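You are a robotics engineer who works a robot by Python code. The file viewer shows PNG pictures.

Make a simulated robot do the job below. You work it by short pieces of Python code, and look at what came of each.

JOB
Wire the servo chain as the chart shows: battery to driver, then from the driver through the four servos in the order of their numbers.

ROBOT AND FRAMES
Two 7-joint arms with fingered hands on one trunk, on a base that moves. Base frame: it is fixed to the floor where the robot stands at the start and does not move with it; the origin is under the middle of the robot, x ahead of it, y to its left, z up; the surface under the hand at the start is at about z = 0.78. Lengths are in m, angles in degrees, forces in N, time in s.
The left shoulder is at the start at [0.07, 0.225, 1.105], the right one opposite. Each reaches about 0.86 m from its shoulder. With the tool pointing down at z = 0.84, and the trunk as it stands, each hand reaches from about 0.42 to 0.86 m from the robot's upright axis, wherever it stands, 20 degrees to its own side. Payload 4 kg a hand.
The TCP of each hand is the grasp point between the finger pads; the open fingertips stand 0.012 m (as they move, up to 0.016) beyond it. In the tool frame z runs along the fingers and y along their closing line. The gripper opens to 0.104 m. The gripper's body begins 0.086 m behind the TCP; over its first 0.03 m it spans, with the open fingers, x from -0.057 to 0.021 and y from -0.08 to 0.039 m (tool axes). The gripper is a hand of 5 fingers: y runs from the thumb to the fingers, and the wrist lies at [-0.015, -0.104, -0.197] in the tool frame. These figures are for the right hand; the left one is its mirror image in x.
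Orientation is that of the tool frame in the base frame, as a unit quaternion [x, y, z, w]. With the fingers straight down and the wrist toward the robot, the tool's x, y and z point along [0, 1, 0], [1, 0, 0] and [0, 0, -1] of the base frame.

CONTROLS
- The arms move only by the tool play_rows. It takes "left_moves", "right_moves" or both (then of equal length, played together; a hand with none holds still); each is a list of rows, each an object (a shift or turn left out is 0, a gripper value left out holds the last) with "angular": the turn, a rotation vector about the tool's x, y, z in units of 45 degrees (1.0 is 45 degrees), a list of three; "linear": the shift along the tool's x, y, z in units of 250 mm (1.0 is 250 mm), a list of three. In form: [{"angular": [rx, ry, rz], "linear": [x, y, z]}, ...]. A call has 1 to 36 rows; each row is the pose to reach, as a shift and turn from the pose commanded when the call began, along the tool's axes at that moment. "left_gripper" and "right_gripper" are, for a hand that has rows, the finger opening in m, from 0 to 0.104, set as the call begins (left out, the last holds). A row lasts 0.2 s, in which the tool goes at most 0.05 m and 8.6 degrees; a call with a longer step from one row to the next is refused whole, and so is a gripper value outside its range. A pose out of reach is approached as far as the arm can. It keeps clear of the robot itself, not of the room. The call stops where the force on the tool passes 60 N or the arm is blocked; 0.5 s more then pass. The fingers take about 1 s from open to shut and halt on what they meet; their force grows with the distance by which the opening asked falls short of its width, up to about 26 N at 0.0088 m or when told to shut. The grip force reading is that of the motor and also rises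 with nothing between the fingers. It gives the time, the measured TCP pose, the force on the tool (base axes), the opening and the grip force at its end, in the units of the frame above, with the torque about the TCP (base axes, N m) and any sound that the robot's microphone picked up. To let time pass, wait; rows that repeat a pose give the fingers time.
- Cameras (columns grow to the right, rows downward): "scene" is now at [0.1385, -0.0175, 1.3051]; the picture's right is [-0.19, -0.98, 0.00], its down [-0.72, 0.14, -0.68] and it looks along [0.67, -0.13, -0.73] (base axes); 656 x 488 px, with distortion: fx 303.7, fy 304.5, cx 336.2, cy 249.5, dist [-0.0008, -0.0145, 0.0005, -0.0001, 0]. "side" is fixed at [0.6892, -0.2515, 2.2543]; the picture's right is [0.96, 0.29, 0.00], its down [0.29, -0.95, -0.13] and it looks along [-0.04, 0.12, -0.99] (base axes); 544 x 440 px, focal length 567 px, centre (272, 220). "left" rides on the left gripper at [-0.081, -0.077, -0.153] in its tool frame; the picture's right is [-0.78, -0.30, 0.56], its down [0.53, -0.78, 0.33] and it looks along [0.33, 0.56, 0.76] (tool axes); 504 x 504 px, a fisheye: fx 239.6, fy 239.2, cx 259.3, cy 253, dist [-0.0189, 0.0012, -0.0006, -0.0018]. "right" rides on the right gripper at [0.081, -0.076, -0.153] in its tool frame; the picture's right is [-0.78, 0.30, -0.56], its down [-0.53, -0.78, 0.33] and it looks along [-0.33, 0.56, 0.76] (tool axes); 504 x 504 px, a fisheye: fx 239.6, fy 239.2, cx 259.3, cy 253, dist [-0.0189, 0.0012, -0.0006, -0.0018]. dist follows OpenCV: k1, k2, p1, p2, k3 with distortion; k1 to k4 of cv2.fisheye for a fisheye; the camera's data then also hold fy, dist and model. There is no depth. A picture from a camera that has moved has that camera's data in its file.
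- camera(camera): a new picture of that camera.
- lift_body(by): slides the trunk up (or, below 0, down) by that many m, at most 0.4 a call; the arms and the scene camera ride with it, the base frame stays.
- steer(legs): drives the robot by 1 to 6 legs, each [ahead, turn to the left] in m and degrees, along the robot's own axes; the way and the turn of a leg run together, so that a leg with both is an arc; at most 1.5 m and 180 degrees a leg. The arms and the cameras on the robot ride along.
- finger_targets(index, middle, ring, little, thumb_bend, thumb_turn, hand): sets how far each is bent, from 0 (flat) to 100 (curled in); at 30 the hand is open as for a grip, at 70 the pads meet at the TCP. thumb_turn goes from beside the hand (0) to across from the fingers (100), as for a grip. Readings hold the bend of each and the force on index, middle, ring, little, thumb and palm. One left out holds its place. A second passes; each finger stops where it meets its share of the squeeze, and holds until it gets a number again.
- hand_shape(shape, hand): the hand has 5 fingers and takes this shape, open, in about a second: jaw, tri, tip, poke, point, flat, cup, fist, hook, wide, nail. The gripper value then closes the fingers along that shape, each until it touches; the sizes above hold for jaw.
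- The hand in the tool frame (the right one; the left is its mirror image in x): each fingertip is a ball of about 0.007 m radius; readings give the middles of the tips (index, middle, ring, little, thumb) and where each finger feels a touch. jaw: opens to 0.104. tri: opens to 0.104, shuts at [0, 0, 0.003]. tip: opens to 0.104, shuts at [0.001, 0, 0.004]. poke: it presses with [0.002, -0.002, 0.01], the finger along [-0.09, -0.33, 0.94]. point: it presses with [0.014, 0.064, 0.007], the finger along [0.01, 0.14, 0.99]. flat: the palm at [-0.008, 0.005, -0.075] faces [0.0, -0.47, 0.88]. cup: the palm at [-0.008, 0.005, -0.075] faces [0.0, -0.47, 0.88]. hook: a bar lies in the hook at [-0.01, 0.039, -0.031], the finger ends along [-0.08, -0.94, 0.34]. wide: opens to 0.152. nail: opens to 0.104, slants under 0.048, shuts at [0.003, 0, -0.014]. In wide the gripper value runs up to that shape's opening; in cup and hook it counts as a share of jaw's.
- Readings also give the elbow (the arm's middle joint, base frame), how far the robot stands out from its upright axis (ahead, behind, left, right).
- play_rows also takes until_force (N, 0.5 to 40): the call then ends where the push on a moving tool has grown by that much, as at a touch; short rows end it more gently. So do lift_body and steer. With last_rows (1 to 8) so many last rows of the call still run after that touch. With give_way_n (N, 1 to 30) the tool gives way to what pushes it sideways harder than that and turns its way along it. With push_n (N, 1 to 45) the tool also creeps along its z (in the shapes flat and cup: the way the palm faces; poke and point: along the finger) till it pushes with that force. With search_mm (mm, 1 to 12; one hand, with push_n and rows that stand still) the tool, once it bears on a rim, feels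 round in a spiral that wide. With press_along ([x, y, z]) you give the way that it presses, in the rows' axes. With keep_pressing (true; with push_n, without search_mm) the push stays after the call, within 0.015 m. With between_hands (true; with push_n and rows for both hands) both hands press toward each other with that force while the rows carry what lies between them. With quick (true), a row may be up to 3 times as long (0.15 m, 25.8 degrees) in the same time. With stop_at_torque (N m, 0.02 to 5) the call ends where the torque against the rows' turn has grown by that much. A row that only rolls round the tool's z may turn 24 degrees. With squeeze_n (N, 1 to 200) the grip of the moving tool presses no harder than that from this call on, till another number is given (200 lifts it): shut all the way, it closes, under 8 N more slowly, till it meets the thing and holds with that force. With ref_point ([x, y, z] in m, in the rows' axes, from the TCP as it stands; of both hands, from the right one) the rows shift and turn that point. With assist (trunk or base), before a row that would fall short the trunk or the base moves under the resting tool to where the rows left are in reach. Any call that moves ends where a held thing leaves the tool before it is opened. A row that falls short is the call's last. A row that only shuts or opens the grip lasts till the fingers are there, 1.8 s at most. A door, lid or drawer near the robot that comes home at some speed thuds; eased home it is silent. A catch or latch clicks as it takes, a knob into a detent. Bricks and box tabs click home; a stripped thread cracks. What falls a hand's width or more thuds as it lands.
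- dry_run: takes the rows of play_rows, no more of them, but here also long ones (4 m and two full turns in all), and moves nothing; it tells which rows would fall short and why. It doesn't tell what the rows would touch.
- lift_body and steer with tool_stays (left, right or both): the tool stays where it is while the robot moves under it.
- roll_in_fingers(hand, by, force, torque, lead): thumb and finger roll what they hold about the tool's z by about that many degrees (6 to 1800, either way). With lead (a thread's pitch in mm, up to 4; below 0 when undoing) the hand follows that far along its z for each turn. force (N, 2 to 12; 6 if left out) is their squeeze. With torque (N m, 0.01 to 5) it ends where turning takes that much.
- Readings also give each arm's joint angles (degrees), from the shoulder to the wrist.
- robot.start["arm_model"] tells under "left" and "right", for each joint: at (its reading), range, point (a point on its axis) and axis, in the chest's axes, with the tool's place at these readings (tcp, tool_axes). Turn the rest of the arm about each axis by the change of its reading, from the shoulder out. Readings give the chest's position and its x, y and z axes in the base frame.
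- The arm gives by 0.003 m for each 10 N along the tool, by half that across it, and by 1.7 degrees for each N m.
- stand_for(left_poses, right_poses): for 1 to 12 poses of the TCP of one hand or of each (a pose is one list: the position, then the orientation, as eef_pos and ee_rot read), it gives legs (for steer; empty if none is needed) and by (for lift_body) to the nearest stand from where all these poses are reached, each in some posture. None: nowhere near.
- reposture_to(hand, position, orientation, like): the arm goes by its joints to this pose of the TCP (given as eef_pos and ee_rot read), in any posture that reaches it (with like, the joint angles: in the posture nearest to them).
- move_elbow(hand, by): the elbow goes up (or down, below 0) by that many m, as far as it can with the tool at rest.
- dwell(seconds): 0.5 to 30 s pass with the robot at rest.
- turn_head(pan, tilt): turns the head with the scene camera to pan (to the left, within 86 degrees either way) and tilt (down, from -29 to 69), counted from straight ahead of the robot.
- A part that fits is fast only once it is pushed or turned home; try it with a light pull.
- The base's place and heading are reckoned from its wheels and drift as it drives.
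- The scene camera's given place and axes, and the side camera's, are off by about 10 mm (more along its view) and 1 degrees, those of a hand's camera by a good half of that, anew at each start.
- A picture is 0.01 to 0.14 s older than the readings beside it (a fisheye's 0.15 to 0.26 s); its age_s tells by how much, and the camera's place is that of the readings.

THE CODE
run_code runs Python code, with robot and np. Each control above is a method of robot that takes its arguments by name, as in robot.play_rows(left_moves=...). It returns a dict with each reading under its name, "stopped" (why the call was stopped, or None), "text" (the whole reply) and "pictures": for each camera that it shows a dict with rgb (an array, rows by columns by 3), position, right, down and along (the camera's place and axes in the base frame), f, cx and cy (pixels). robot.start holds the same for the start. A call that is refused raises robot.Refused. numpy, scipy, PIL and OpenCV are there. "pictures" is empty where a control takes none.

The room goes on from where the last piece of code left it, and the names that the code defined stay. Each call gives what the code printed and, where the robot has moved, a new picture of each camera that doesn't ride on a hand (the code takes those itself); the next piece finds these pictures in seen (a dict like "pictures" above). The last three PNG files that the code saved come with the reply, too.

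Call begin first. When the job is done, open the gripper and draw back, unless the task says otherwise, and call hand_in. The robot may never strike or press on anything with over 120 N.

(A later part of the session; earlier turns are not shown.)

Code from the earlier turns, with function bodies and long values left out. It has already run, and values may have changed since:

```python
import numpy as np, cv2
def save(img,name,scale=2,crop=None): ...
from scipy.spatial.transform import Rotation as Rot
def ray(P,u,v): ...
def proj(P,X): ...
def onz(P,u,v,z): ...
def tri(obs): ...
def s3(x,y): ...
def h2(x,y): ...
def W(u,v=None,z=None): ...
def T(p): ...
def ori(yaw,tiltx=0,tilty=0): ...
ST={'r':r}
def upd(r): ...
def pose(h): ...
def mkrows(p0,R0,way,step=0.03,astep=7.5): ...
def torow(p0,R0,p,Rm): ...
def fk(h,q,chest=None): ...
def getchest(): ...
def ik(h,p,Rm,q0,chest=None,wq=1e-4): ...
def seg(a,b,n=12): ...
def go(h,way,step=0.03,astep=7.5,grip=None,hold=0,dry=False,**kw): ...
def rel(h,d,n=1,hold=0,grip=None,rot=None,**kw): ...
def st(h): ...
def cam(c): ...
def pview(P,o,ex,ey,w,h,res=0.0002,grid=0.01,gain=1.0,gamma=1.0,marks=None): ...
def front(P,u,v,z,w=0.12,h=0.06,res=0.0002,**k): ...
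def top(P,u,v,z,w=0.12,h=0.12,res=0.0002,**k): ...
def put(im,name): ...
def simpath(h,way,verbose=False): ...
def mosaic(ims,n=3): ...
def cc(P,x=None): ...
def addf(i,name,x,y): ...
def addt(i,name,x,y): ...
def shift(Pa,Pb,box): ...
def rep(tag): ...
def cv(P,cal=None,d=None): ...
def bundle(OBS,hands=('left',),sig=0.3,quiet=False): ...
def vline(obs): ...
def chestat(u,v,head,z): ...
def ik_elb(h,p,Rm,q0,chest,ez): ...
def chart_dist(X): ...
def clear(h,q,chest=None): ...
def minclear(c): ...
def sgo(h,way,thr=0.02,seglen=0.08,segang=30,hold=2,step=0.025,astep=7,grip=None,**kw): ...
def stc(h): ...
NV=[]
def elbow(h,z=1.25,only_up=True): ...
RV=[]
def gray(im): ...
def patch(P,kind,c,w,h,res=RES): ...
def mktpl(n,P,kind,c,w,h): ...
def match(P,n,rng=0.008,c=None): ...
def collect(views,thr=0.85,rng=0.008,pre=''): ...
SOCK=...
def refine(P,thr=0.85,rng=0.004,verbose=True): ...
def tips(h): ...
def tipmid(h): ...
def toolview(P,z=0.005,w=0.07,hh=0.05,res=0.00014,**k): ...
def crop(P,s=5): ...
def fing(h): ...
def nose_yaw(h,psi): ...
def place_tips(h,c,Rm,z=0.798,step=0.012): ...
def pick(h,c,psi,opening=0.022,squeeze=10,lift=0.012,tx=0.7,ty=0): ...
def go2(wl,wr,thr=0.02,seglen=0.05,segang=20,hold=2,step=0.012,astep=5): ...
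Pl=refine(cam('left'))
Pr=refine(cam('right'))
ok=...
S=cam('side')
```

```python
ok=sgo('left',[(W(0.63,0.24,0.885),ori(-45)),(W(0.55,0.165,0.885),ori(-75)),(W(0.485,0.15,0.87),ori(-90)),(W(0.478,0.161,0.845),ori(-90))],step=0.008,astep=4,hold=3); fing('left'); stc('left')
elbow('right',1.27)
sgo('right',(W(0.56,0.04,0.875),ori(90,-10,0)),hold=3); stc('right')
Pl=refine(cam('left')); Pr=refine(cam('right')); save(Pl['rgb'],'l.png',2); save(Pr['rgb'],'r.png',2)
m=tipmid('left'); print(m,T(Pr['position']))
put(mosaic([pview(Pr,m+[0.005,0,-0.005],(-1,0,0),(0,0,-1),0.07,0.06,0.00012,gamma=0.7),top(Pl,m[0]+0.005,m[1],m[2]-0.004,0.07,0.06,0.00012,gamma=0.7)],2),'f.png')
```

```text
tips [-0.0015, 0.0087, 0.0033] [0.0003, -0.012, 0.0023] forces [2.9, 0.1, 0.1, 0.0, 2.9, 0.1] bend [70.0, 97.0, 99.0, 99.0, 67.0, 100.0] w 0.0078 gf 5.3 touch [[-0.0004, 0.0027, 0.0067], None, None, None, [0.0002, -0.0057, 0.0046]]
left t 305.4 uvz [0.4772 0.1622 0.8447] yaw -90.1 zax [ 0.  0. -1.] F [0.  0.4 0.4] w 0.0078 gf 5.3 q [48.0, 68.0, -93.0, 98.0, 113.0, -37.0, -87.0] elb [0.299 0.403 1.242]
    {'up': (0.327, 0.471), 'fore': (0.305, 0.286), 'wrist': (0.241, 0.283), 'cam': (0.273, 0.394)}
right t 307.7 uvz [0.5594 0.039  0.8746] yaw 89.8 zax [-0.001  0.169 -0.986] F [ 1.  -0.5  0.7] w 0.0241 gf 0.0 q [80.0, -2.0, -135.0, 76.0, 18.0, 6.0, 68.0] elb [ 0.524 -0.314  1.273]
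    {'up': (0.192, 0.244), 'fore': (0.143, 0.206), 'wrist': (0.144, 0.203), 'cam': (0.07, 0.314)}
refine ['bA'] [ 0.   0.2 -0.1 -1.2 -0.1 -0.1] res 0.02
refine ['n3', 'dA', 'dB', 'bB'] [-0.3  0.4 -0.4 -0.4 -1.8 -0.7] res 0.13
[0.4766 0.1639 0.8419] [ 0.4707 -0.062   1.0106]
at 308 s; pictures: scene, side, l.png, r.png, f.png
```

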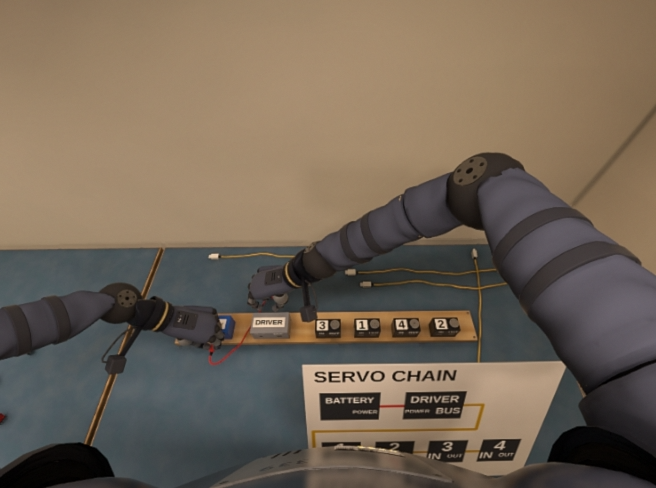

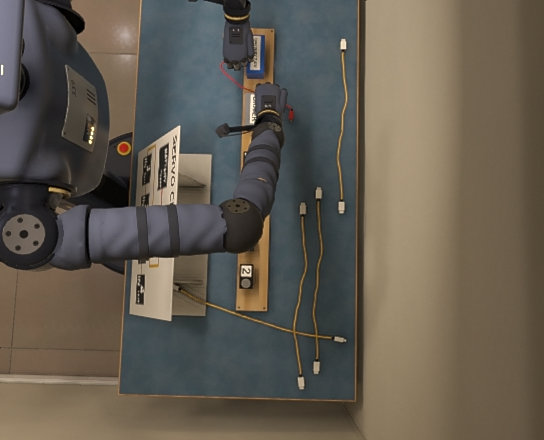

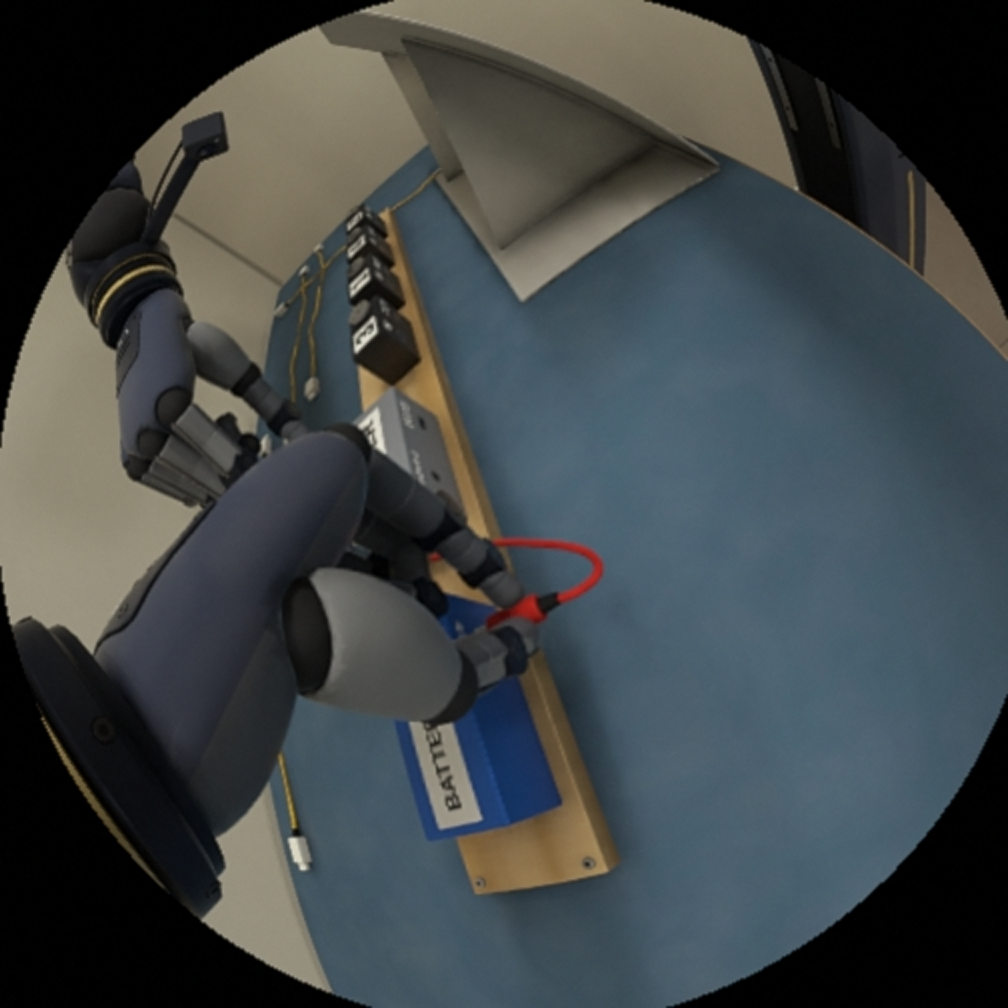

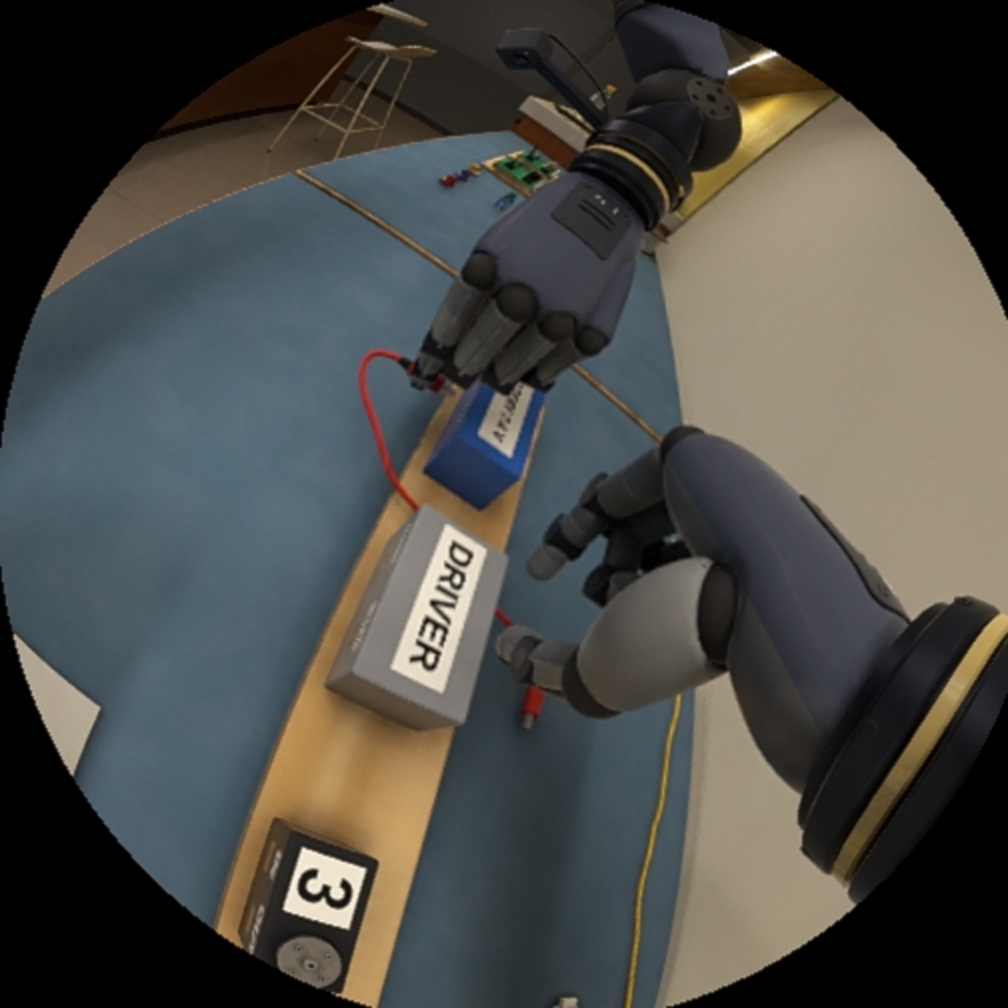

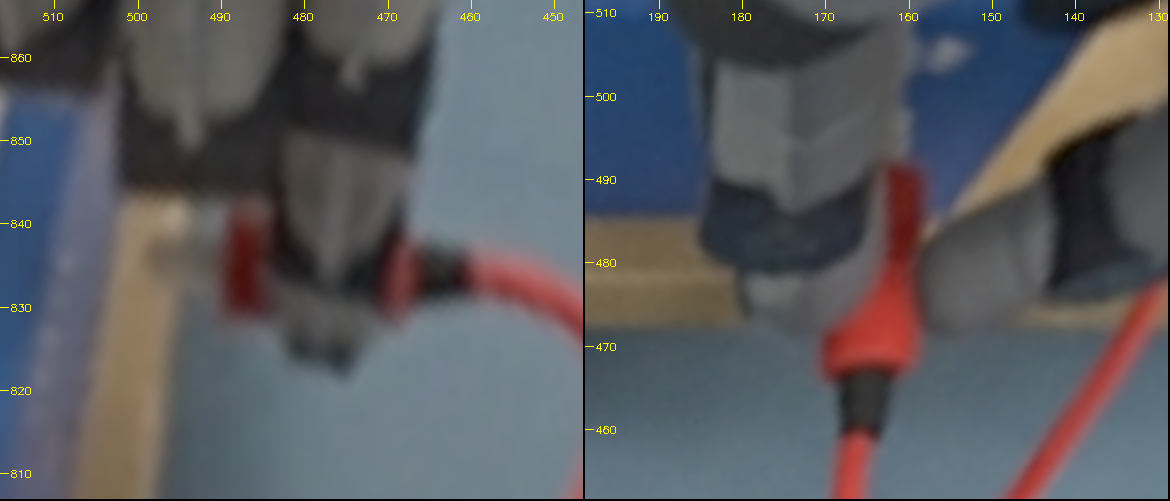

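```python
def tri_side_top(Ps,vpl,us,zs,Pt,zpl,ut,vt):
    a=proj(Ps,W(us,vpl,zs))[0]; b=proj(Pt,W(ut,vt,zpl))[0]
    X,e=tri([(Ps,*a),(Pt,*b)]); return T(X),e
print(tri_side_top(Pr,m[1],0.4600,0.8347,Pl,m[2]-0.004,0.4592,0.1660))
print(tri_side_top(Pr,m[1],0.4670,0.8340,Pl,m[2]-0.004,0.4672,0.1648))
print(tri_side_top(Pr,m[1],0.4900,0.835,Pl,m[2]-0.004,0.4905,0.1640)); print(T(pose('left')[0]))
rel('left',[0.006,-0.0015,-0.0175],n=6,hold=3); st('left'); fing('left')
sgo('right',(W(0.545,0.05,0.865),ori(90,-25,0)),hold=3); stc('right')
def look2(h,zoff=-0.0065):
    o='right' if h=='left' else 'left'
    Ph=refine(cam(h)); Po=refine(cam(o)); m=tipmid(h)+[0,0,zoff]
    ex=(-1,0,0) if h=='left' else (1,0,0)
    put(mosaic([pview(Po,m+[0.008,0,0.0],ex,(0,0,-1),0.066,0.05,0.00011,gamma=0.6,grid=0.005*2),top(Ph,m[0]+0.004,m[1],m[2],0.05,0.06,0.00011,gamma=0.6)],2),'f.png')
    print('planes v,z',m,'tcp',T(pose(h)[0])); return Ph,Po,m
Pl,Pr,m=look2('left')
```

```text
(array([0.4603, 0.1645, 0.8344]), [0.0003, 0.0003])
(array([0.4678, 0.1634, 0.8349]), [0.0008, 0.0008])
(array([0.4906, 0.1632, 0.8361]), [0.0008, 0.0008])
[0.4772 0.1623 0.8447]
left t 309.7 uvz [0.4845 0.1609 0.828 ] yaw -90.1 zax [ 0.  0. -1.] F [ 0.2 -0.1 -0.1] w 0.0081 gf 5.0 q [46.0, 65.0, -93.0, 94.0, 115.0, -37.0, -90.0] elb [0.306 0.396 1.23 ]
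  tips [-0.0015, 0.0087, 0.0033] [0.0003, -0.012, 0.0023] forces [2.9, 0.0, 0.0, 0.0, 2.8, 0.0] bend [70.0, 97.0, 99.0, 99.0, 67.0, 100.0] w 0.0081 gf 5.0 touch [[-0.0009, 0.0028, 0.006], None, None, None, [0.0, -0.0062, 0.0061]]
right t 311.0 uvz [0.5455 0.0501 0.866 ] yaw 90.0 zax [ 0.003  0.427 -0.904] F [0.3 1.3 0.9] w 0.0241 gf 0.1 q [63.0, 9.0, -116.0, 74.0, 10.0, 11.0, 53.0] elb [ 0.493 -0.373  1.182]
    {'up': (0.114, 0.277), 'fore': (0.104, 0.221), 'wrist': (0.136, 0.218), 'cam': (0.076, 0.329)}
refine ['bA', 'fDrv'] [ 0.8 -0.  -0.3  0.8  1.3 -2.2] res 0.04
refine ['dA', 'dB'] [-0.3  0.3 -0.2 -1.1 -1.6  0.2] res 0.04
planes v,z [0.484  0.1627 0.8185] tcp [0.4846 0.1611 0.8278]
at 311 s; pictures: scene, side, f.png
```

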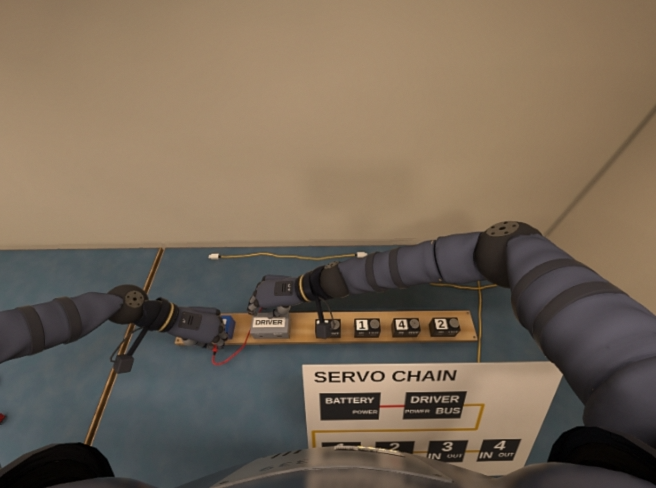

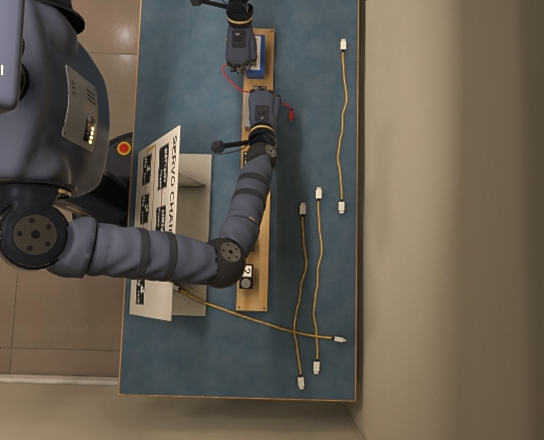

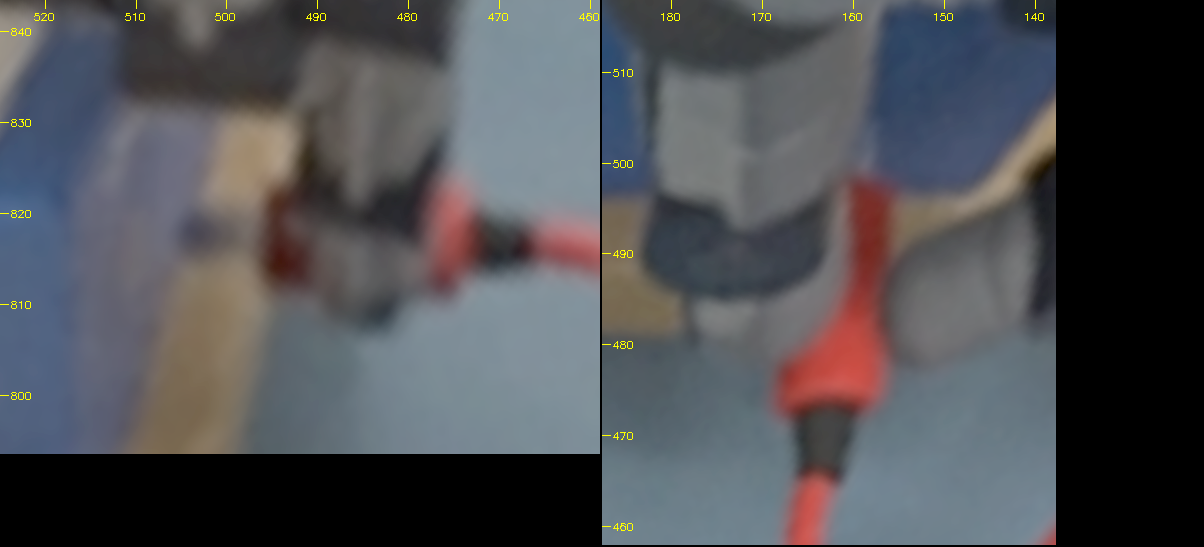

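```python
SOCK['bat']=np.array([0.5100,0.1613,0.8167]); SOCK['drv'][2]=0.8173; SOCK['bus'][2]=0.8176
def meanF(h):
    r=ST['r']; return T(r[h+'_mean force']).round(2) if r.get(h+'_mean force') is not None else None
def snd():
    r=ST['r']; return [l for l in r['text'].split('\n') if 'sound' in l.lower() or 'click' in l.lower() or 'heard' in l.lower()]
rel('left',[0.002,0,-0.0007],n=1,hold=3); st('left'); print(meanF('left'))
for i in range(8):
    r=rel('left',[0.0015,0,0],n=1,hold=3); F=meanF('left'); print(T(pose('left')[0]),F,snd()); 
    if r['stopped'] or np.linalg.norm(F)>1.8: break
fing('left')
Pl,Pr,m=look2('left')
```

```text
left t 311.9 uvz [0.4858 0.16   0.8257] yaw -90.1 zax [ 0.  0. -1.] F [ 0.1  0.1 -0.3] w 0.0081 gf 5.3 q [46.0, 65.0, -92.0, 94.0, 115.0, -37.0, -90.0] elb [0.306 0.395 1.229]
[-0.21 -0.07 -0.09]
[0.4873 0.1616 0.8257] [-0.21  0.02 -0.13] []
[0.4887 0.1621 0.828 ] [0.23 0.2  0.  ] []
STOPPED: stopped in row 3 (left hand): the held thing left the tool; the commanded pose is now the measured one
[0.4885 0.1606 0.8269] [ 0.02 -0.22 -0.21] []
  tips [-0.0012, 0.0061, 0.0049] [0.0001, -0.0072, 0.0024] forces [0.0, 0.0, 0.0, 0.1, 0.0, 0.1] bend [68.0, 93.0, 95.0, 96.0, 70.0, 100.0] w 0.0 gf 6.0 touch None
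refine ['bA', 'fDrv'] [ 0.3  0.1 -0.3 -0.4  0.6 -1. ] res 0.03
refine ['dA', 'dB'] [-0.2  0.3 -0.1 -1.6 -1.3  0.1] res 0.02
planes v,z [0.4879 0.1612 0.8168] tcp [0.4885 0.1606 0.8269]
at 315 s; pictures: scene, side, f.png
```

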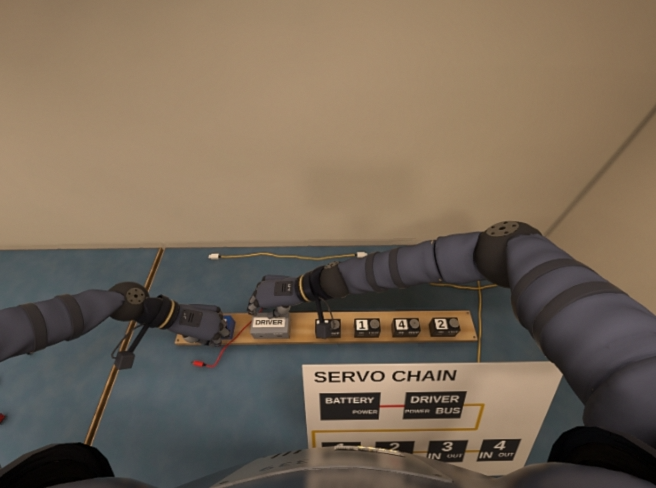

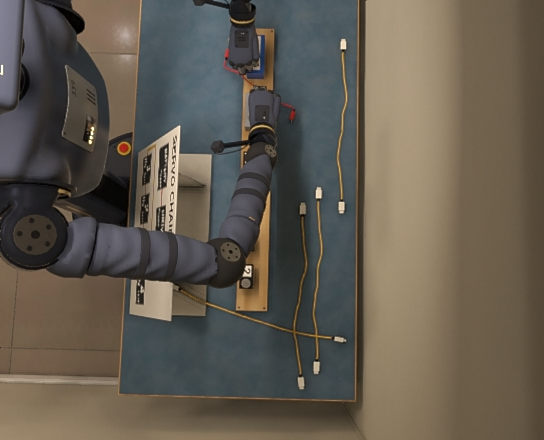

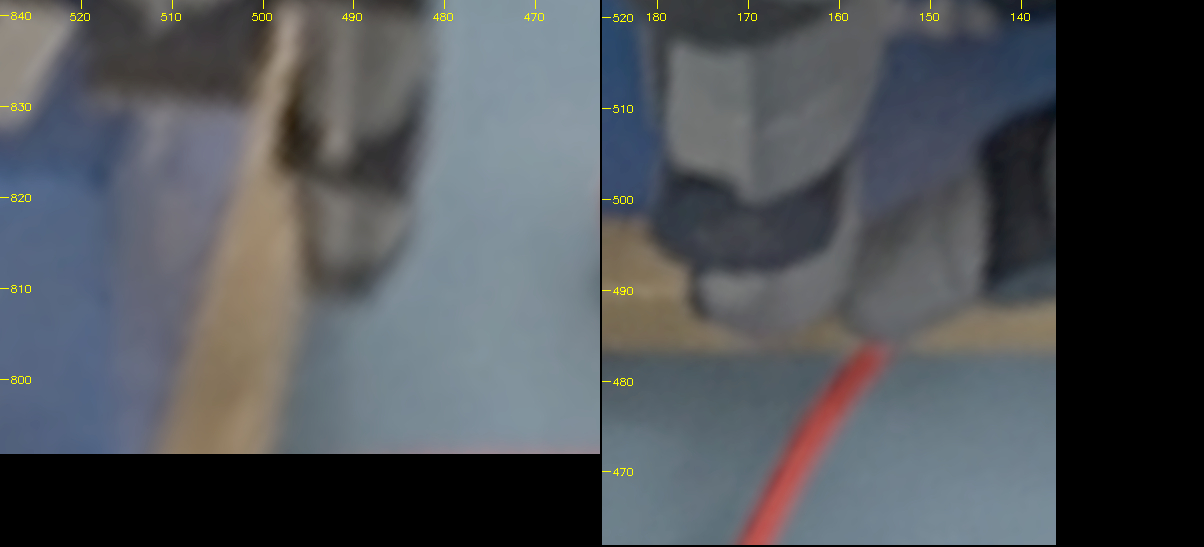

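```python
rel('left',[-0.015,0,0.04],n=4,hold=1,grip=0.022)
sgo('right',(W(0.60,-0.06,0.93),ori(70)))
sgo('left',(W(0.48,0.22,0.87),ori(-10)),hold=3); stc('left')
Pl=refine(cam('left')); Pr=refine(cam('right'))
put(top(Pl,0.47,0.18,0.785,0.14,0.10,0.00016),'t.png')
put(mosaic([top(cv(P),0.535,0.09,0.8393,0.24,0.08,0.00022) for P in (NV[7],RV[9],Pl)],1),'t2.png')
```

```text
left t 322.2 uvz [0.4794 0.2199 0.8712] yaw -9.8 zax [ 0.003  0.002 -1.   ] F [ 0.5  0.2 -0.4] w 0.023 gf 0.0 q [7.0, 79.0, -60.0, 119.0, 0.0, -32.0, 76.0] elb [0.211 0.423 1.263]
    {'up': (0.329, 0.558), 'fore': (0.272, 0.402), 'wrist': (0.265, 0.315), 'cam': (0.185, 0.402)}
refine ['dA', 'dB', 'bB', 'fBat', 'fDrv', 'fBus'] [-0.1  0.4 -0.3 -1.   0.8 -0.5] res 0.36
refine ['n3', 'n1', 'dA', 'dB', 'bA', 'bB'] [-0.4  0.  -0.1 -0.1 -2.4  0.6] res 0.08
at 322 s; pictures: scene, side, t.png, t2.png
```

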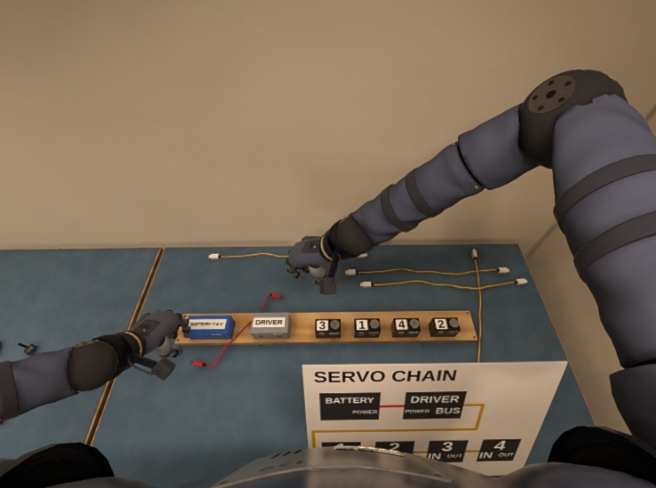

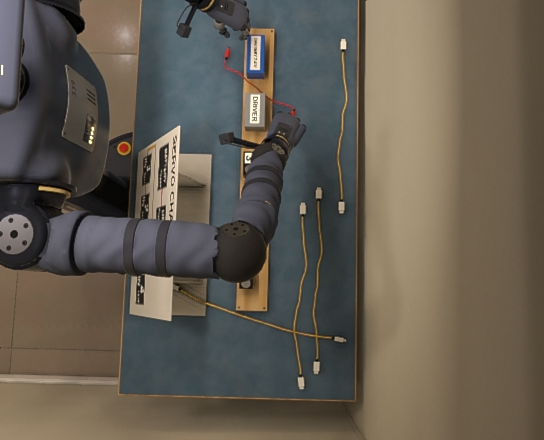

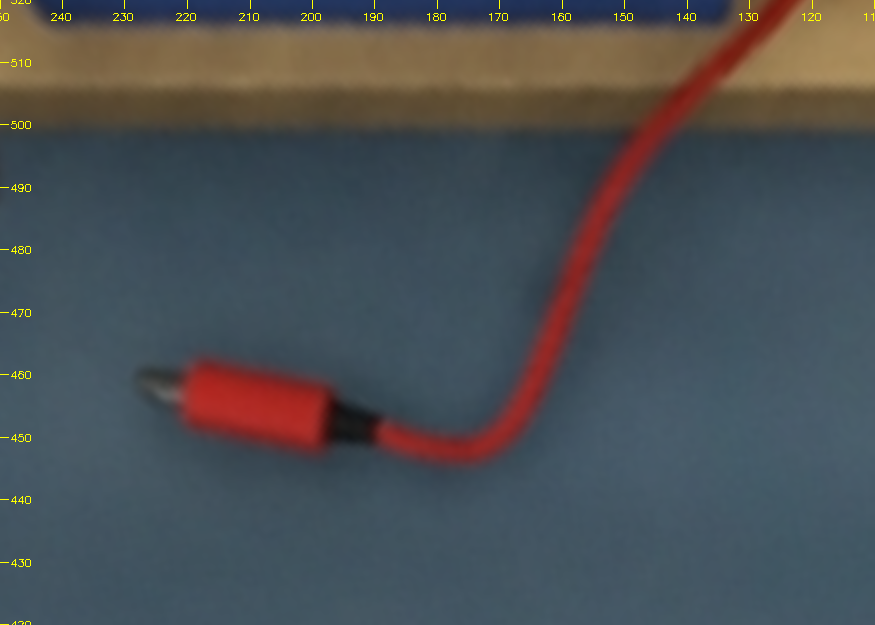

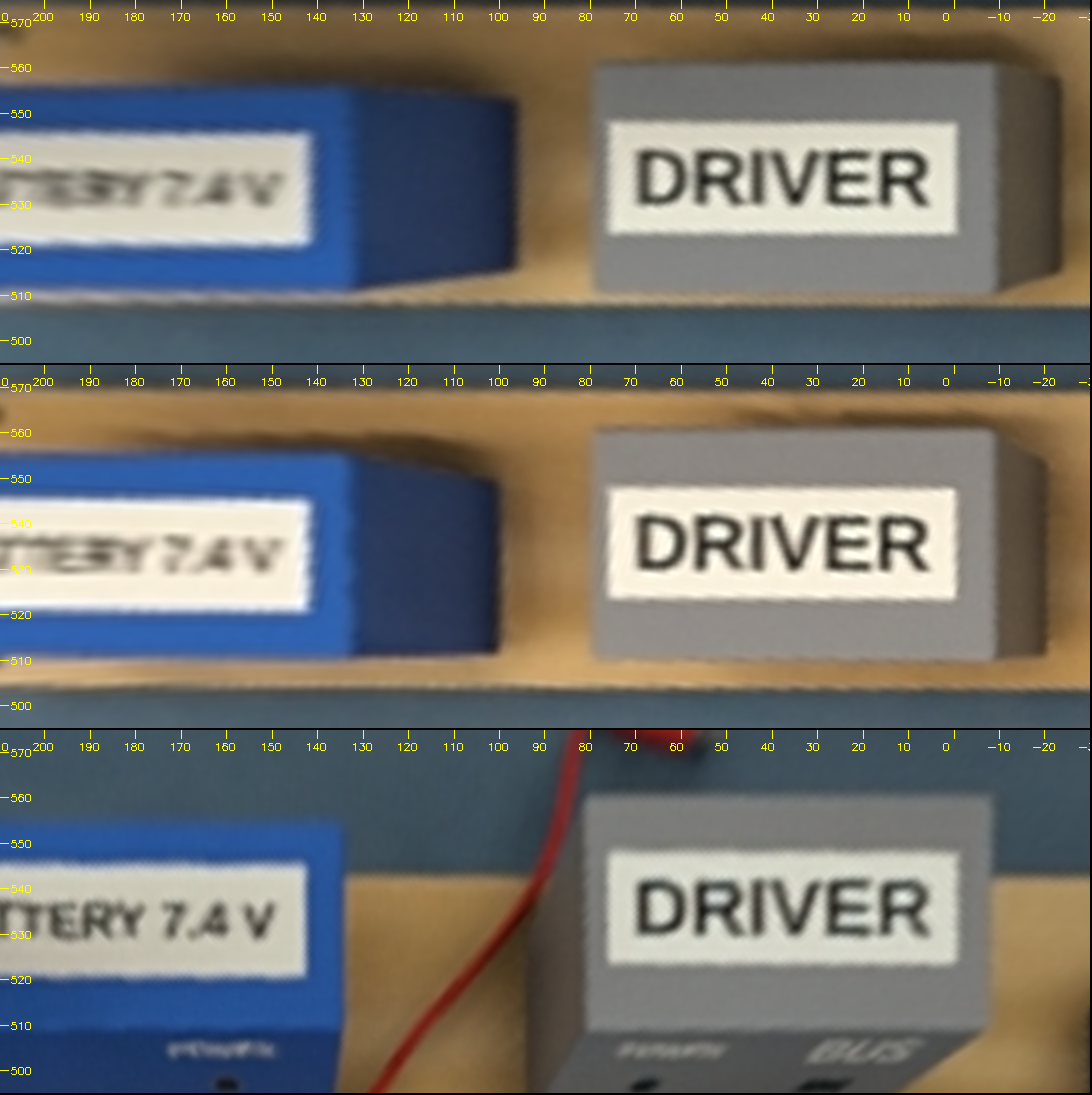

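```python
PP=pick('left',(0.4545,0.2068),79,squeeze=8,tx=0.7)
```

```text
STOPPED: stopped in row 10 (left hand): the force on the tool changed by as much as was asked; the commanded pose now lies on the row's line, as far along as the tool got
left t 327.9 uvz [0.4551 0.2071 0.7917] yaw -11.5 zax [-0.016 -0.    -1.   ] F [-0.5  0.7  0.4] w 0.0238 gf 0.0 q [4.0, 70.0, -64.0, 108.0, -12.0, -29.0, 81.0] elb [0.211 0.41  1.208]
  tips [0.0008, 0.0177, 0.0044] [0.0006, -0.0192, 0.0031] forces [0.6, 0.0, 0.0, 0.0, 0.0, 0.1] bend [61.0, 93.0, 95.0, 96.0, 61.0, 100.0] w 0.0238 gf 0.0 touch [[-0.0037, 0.0207, 0.0118], None, None, None, None]
left t 331.4 uvz [0.4549 0.2075 0.7919] yaw -11.4 zax [-0.013 -0.001 -1.   ] F [ 2.5 -0.7  3. ] w 0.0049 gf 8.4 q [4.0, 70.0, -64.0, 108.0, -13.0, -29.0, 82.0] elb [0.21  0.405 1.21 ]
  tips [-0.0003, 0.0094, 0.0042] [-0.0006, -0.0099, 0.0024] forces [8.7, 0.0, 0.0, 0.0, 6.1, 0.0] bend [67.0, 100.0, 100.0, 100.0, 67.0, 100.0] w 0.0049 gf 8.4 touch [[-0.0014, 0.0058, 0.0065], None, None, None, [0.0, -0.005, 0.0048]]
left t 333.2 uvz [0.4542 0.2063 0.8034] yaw -11.5 zax [-0.016 -0.    -1.   ] F [-0.1 -0.2 -0.5] w 0.0048 gf 8.2 q [4.0, 71.0, -64.0, 111.0, -11.0, -30.0, 81.0] elb [0.212 0.41  1.218]
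  tips [-0.0004, 0.0075, 0.004] [0.0004, -0.0115, 0.0028] forces [6.4, 0.1, 0.1, 0.1, 5.9, 0.0] bend [68.0, 100.0, 100.0, 100.0, 67.0, 100.0] w 0.0048 gf 8.2 touch [[-0.0012, 0.0043, 0.0061], None, None, None, [-0.0007, -0.0056, 0.0055]]
at 333 s; pictures: scene, side, pick.png
```

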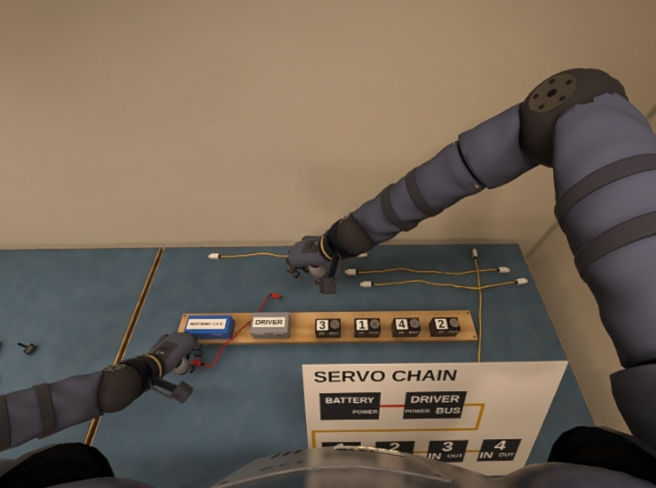

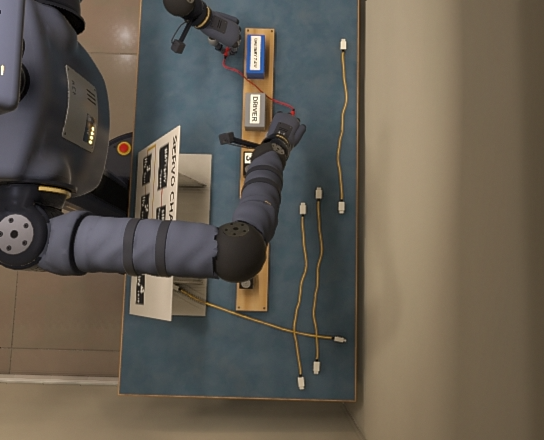

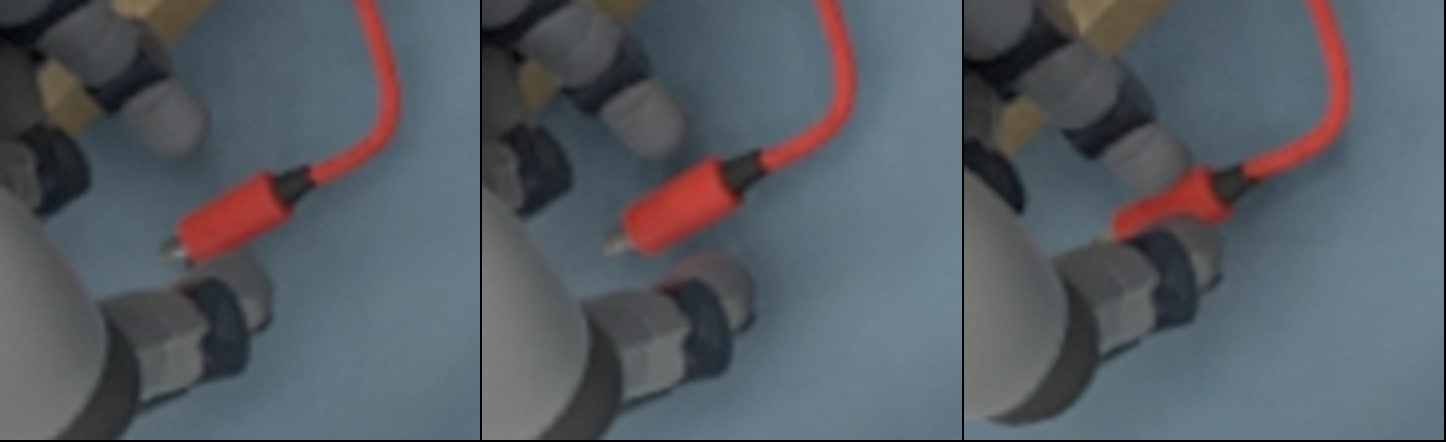

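```python
upd(robot.play_rows(left_moves=[{}]*2,squeeze_n=4)); fing('left')
ok=sgo('left',[(W(0.46,0.207,0.865),ori(-20)),(W(0.54,0.232,0.865),ori(-45))],step=0.008,astep=4,hold=1); fing('left')
place_tips('left',(0.552,0.239),ori(-45),z=0.854,step=0.006); st('left'); fing('left')
Pl=refine(cam('left')); print(tips('left'))
put(mosaic([crop(Pl,5),top(Pl,0.55,0.235,0.838,0.06,0.06,0.00011,gamma=0.7)],2),'f.png')
```

```text
tips [-0.0008, 0.0087, 0.0042] [0.0004, -0.0115, 0.0028] forces [3.8, 0.0, 0.1, 0.1, 3.5, 0.0] bend [67.0, 100.0, 100.0, 100.0, 67.0, 100.0] w 0.0059 gf 4.6 touch [[-0.0011, 0.0036, 0.0059], None, None, None, [0.0002, -0.006, 0.005]]
  tips [-0.0008, 0.0092, 0.004] [0.0001, -0.0117, 0.0019] forces [3.4, 0.0, 0.0, 0.0, 3.3, 0.0] bend [67.0, 99.0, 100.0, 100.0, 67.0, 100.0] w 0.0076 gf 4.4 touch [[-0.0013, 0.0047, 0.005], None, None, None, [0.0003, -0.0046, 0.0046]]
left t 341.2 uvz [0.5522 0.2396 0.86  ] yaw -44.8 zax [-0.003  0.003 -1.   ] F [ 0.1  0.1 -0.1] w 0.0068 gf 4.1 q [53.0, 74.0, -98.0, 96.0, 108.0, -16.0, -48.0] elb [0.278 0.417 1.269]
  tips [-0.0008, 0.0092, 0.004] [-0.0003, -0.0113, 0.0027] forces [3.1, 0.0, 0.1, 0.0, 3.1, 0.0] bend [68.0, 99.0, 100.0, 100.0, 67.0, 100.0] w 0.0068 gf 4.1 touch [[-0.0007, 0.0042, 0.0059], None, None, None, [-0.0012, -0.0054, 0.0062]]
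refine ['n3', 'dA', 'dB', 'bB'] [ 0.2  0.7  0.1 -1.8  1.5  3.3] res 0.07
(array([0.5582, 0.2326, 0.856 ]), array([0.544 , 0.2474, 0.8574]))
at 342 s; pictures: scene, side, f.png
```

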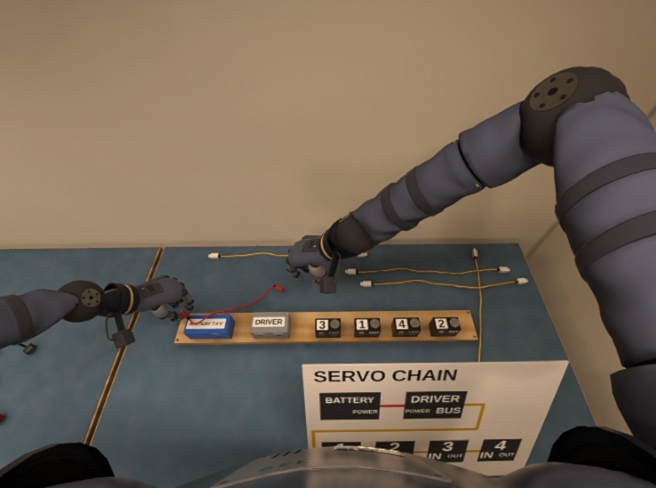

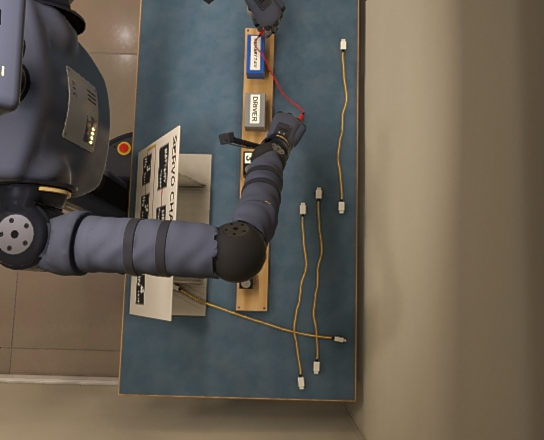

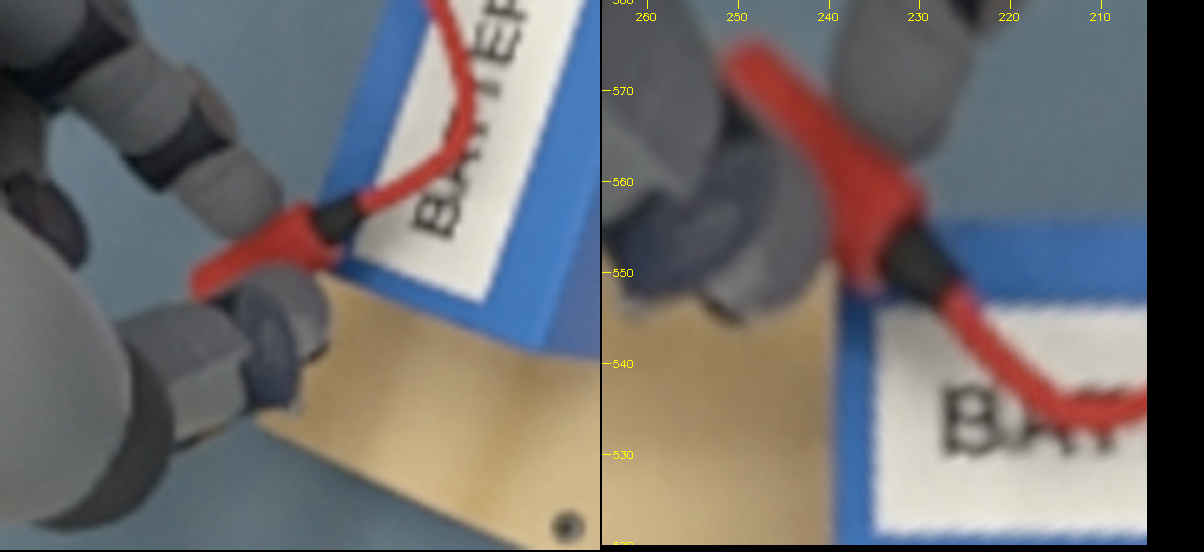

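```python
def brief(h):
    r=ST['r']; t=r[h+'_fingertips']; tc=r.get(h+'_touch') or [None]*5
    print(T(pose(h)[0]),'F',meanF(h),'sep %.1f'%(1000*(t[0][1]-t[4][1])),'tipz %.1f %.1f'%(1000*t[0][2],1000*t[4][2]),'ff',r[h+'_finger forces'],'touch',[None if x is None else (np.array(x)*1000).round(1).tolist() for x in (tc[0],tc[4])],snd() or '')
rel('left',[0.0012,-0.0033,-0.003],n=2,hold=2)
for i in range(12):
    r=rel('left',[0,0,-0.001],n=1,hold=2); brief('left')
    if r['stopped'] or meanF('left')[2]>9 or T(pose('left')[0])[2]<0.847: break
Pl=refine(cam('left'));put(crop(Pl,5),'f.png')
```

```text
[0.5541 0.234  0.8567] F [0.61 0.25 0.04] sep 20.5 tipz 4.0 2.7 ff [3.4, 0.0, 0.0, 0.1, 3.3, 0.1] touch [[-1.6, 5.1, 5.5], [-1.3, -5.1, 4.6]] 
[0.554  0.2346 0.8544] F [ 0.23  0.24 -0.03] sep 20.5 tipz 4.0 2.7 ff [3.5, 0.1, 0.0, 0.0, 3.3, 0.0] touch [[-1.0, 5.5, 6.8], [-1.0, -4.8, 4.7]] 
[0.5542 0.2349 0.854 ] F [-0.02  0.1   0.48] sep 19.1 tipz 4.0 2.5 ff [3.5, 0.1, 0.0, 0.1, 3.3, 0.0] touch [[-1.3, 4.9, 6.0], [1.0, -4.6, 5.2]] 
[0.5542 0.2345 0.853 ] F [0.2  0.27 0.15] sep 19.6 tipz 4.0 2.1 ff [3.5, 0.0, 0.1, 0.0, 3.6, 0.0] touch [[-0.8, 5.2, 6.1], [-0.1, -5.0, 5.6]] 
[0.5545 0.2347 0.8527] F [-0.25  0.71  2.55] sep 20.2 tipz 4.0 2.7 ff [3.9, 0.1, 0.1, 0.1, 4.4, 0.1] touch [[-1.2, 5.8, 5.6], [-1.1, -5.6, 5.5]] 
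[0.5539 0.2357 0.8514] F [0.27 0.16 4.31] sep 20.2 tipz 4.0 2.7 ff [4.5, 0.0, 0.0, 0.1, 5.4, 0.0] touch [[-0.7, 5.1, 5.3], [-1.2, -5.2, 5.2]] 
[0.5536 0.2357 0.8514] F [0.34 0.25 4.67] sep 20.2 tipz 4.0 2.7 ff [4.7, 0.0, 0.0, 0.0, 5.0, 0.0] touch [[-0.3, 4.8, 5.3], [-1.0, -4.8, 4.3]] 
[0.554  0.2358 0.851 ] F [-0.06  0.3   6.81] sep 20.2 tipz 4.0 2.7 ff [5.3, 0.1, 0.1, 0.0, 6.0, 0.0] touch [[-0.7, 4.3, 4.9], [-0.9, -5.6, 4.8]] 
[0.5548 0.2347 0.8523] F [-0.44 -0.05  8.79] sep 20.2 tipz 4.0 2.7 ff [5.9, 0.0, 0.0, 0.1, 6.7, 0.1] touch [[-1.2, 5.1, 5.3], [-0.4, -6.3, 4.5]] 
[0.5548 0.2347 0.8523] F [-0.45  0.63  8.97] sep 20.2 tipz 4.0 2.7 ff [5.9, 0.0, 0.0, 0.1, 6.8, 0.0] touch [[-1.2, 5.6, 4.9], [-1.3, -5.9, 5.4]] 
[0.5547 0.2356 0.8503] F [-0.59  1.38 11.52] sep 20.2 tipz 4.0 2.7 ff [6.1, 0.1, 0.0, 0.0, 8.4, 0.0] touch [[-1.7, 5.6, 4.8], [-0.3, -5.9, 3.6]] 
refine ['n3', 'dA', 'dB', 'bB'] [ 0.3  1.3 -0.2 -1.2  2.8  0.7] res 0.04
at 351 s; pictures: scene, side, f.png
```

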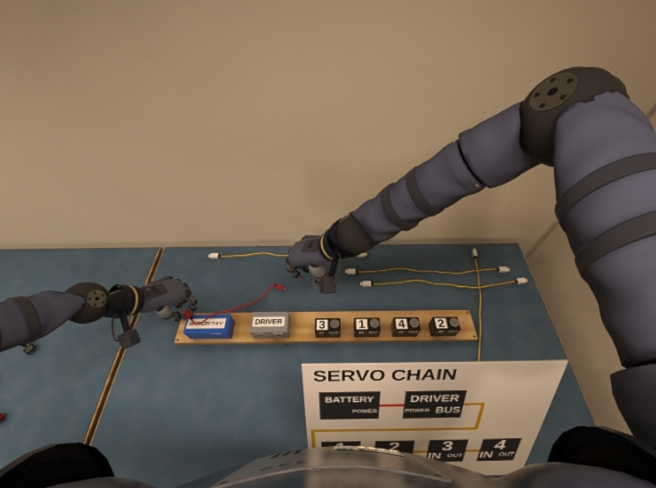

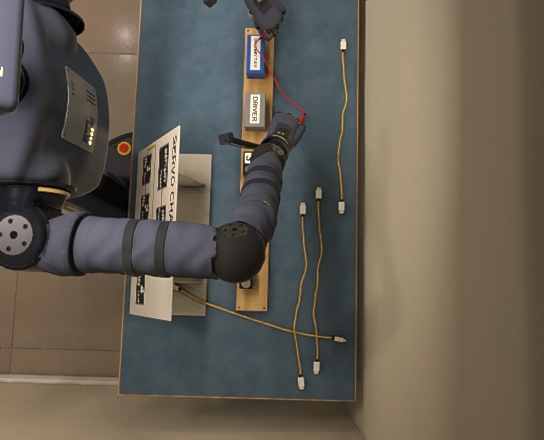

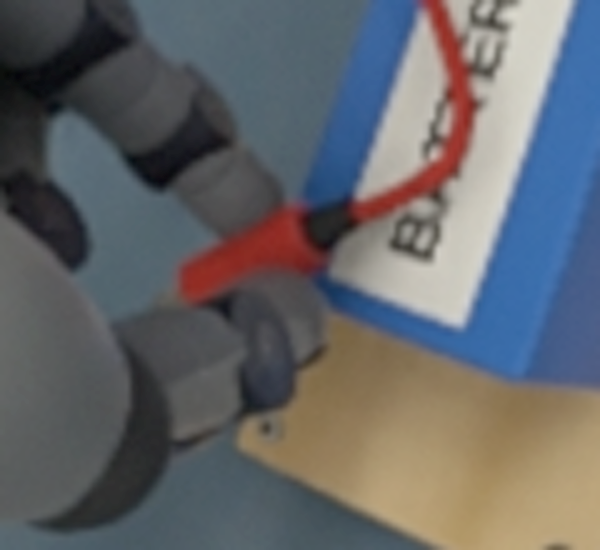

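```python
r=upd(robot.play_rows(left_moves=[{}]*5,left_gripper=0.012)); brief('left')
Pa=refine(cam('left'))
put(crop(Pa,5),'f.png'); print(tips('left'))
```

```text
[0.555  0.2353 0.8522] F [-0.22 -0.17  0.35] sep 27.2 tipz 4.5 2.2 ff [0.0, 0.0, 0.0, 0.1, 0.0, 0.0] touch [None, None] 
refine ['n3', 'dA', 'dB', 'bB'] [-0.5  0.3 -0.1  0.6 -0.8  1.6] res 0.06
(array([0.5637, 0.2255, 0.8478]), array([0.5451, 0.2454, 0.8499]))
at 355 s; pictures: scene, side, f.png
```

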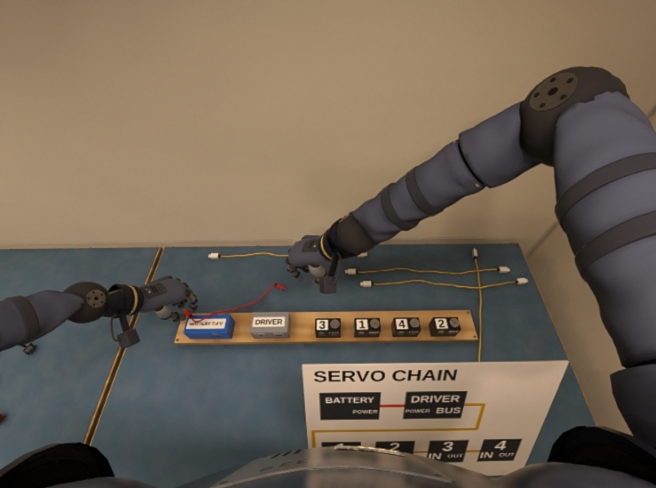

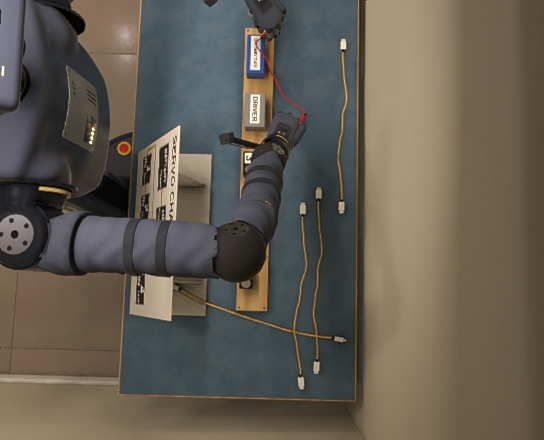

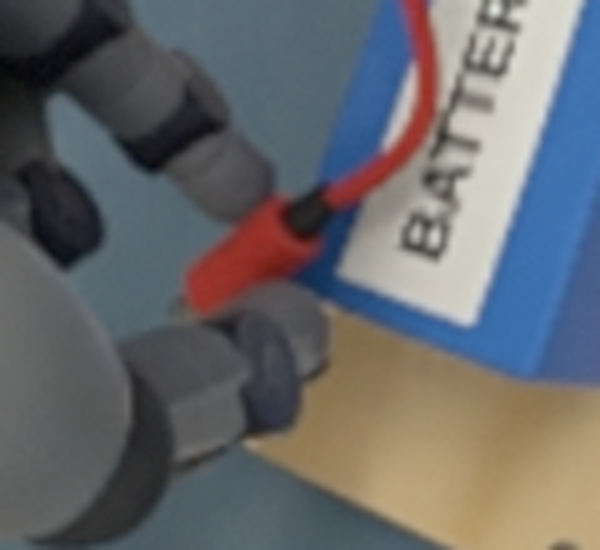

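```python
Pr=refine(cam('right'))
put(mosaic([top(Pa,0.553,0.237,0.8445,0.06,0.06,0.00011,gamma=0.7),top(Pr,0.553,0.237,0.8445,0.06,0.06,0.00011,gamma=0.7)],2),'f.png')
```

```text
refine ['n3', 'n1', 'dA', 'dB', 'bB'] [-0.4  0.  -0.  -0.5 -2.   0.7] res 0.04
at 355 s; pictures: f.png
```

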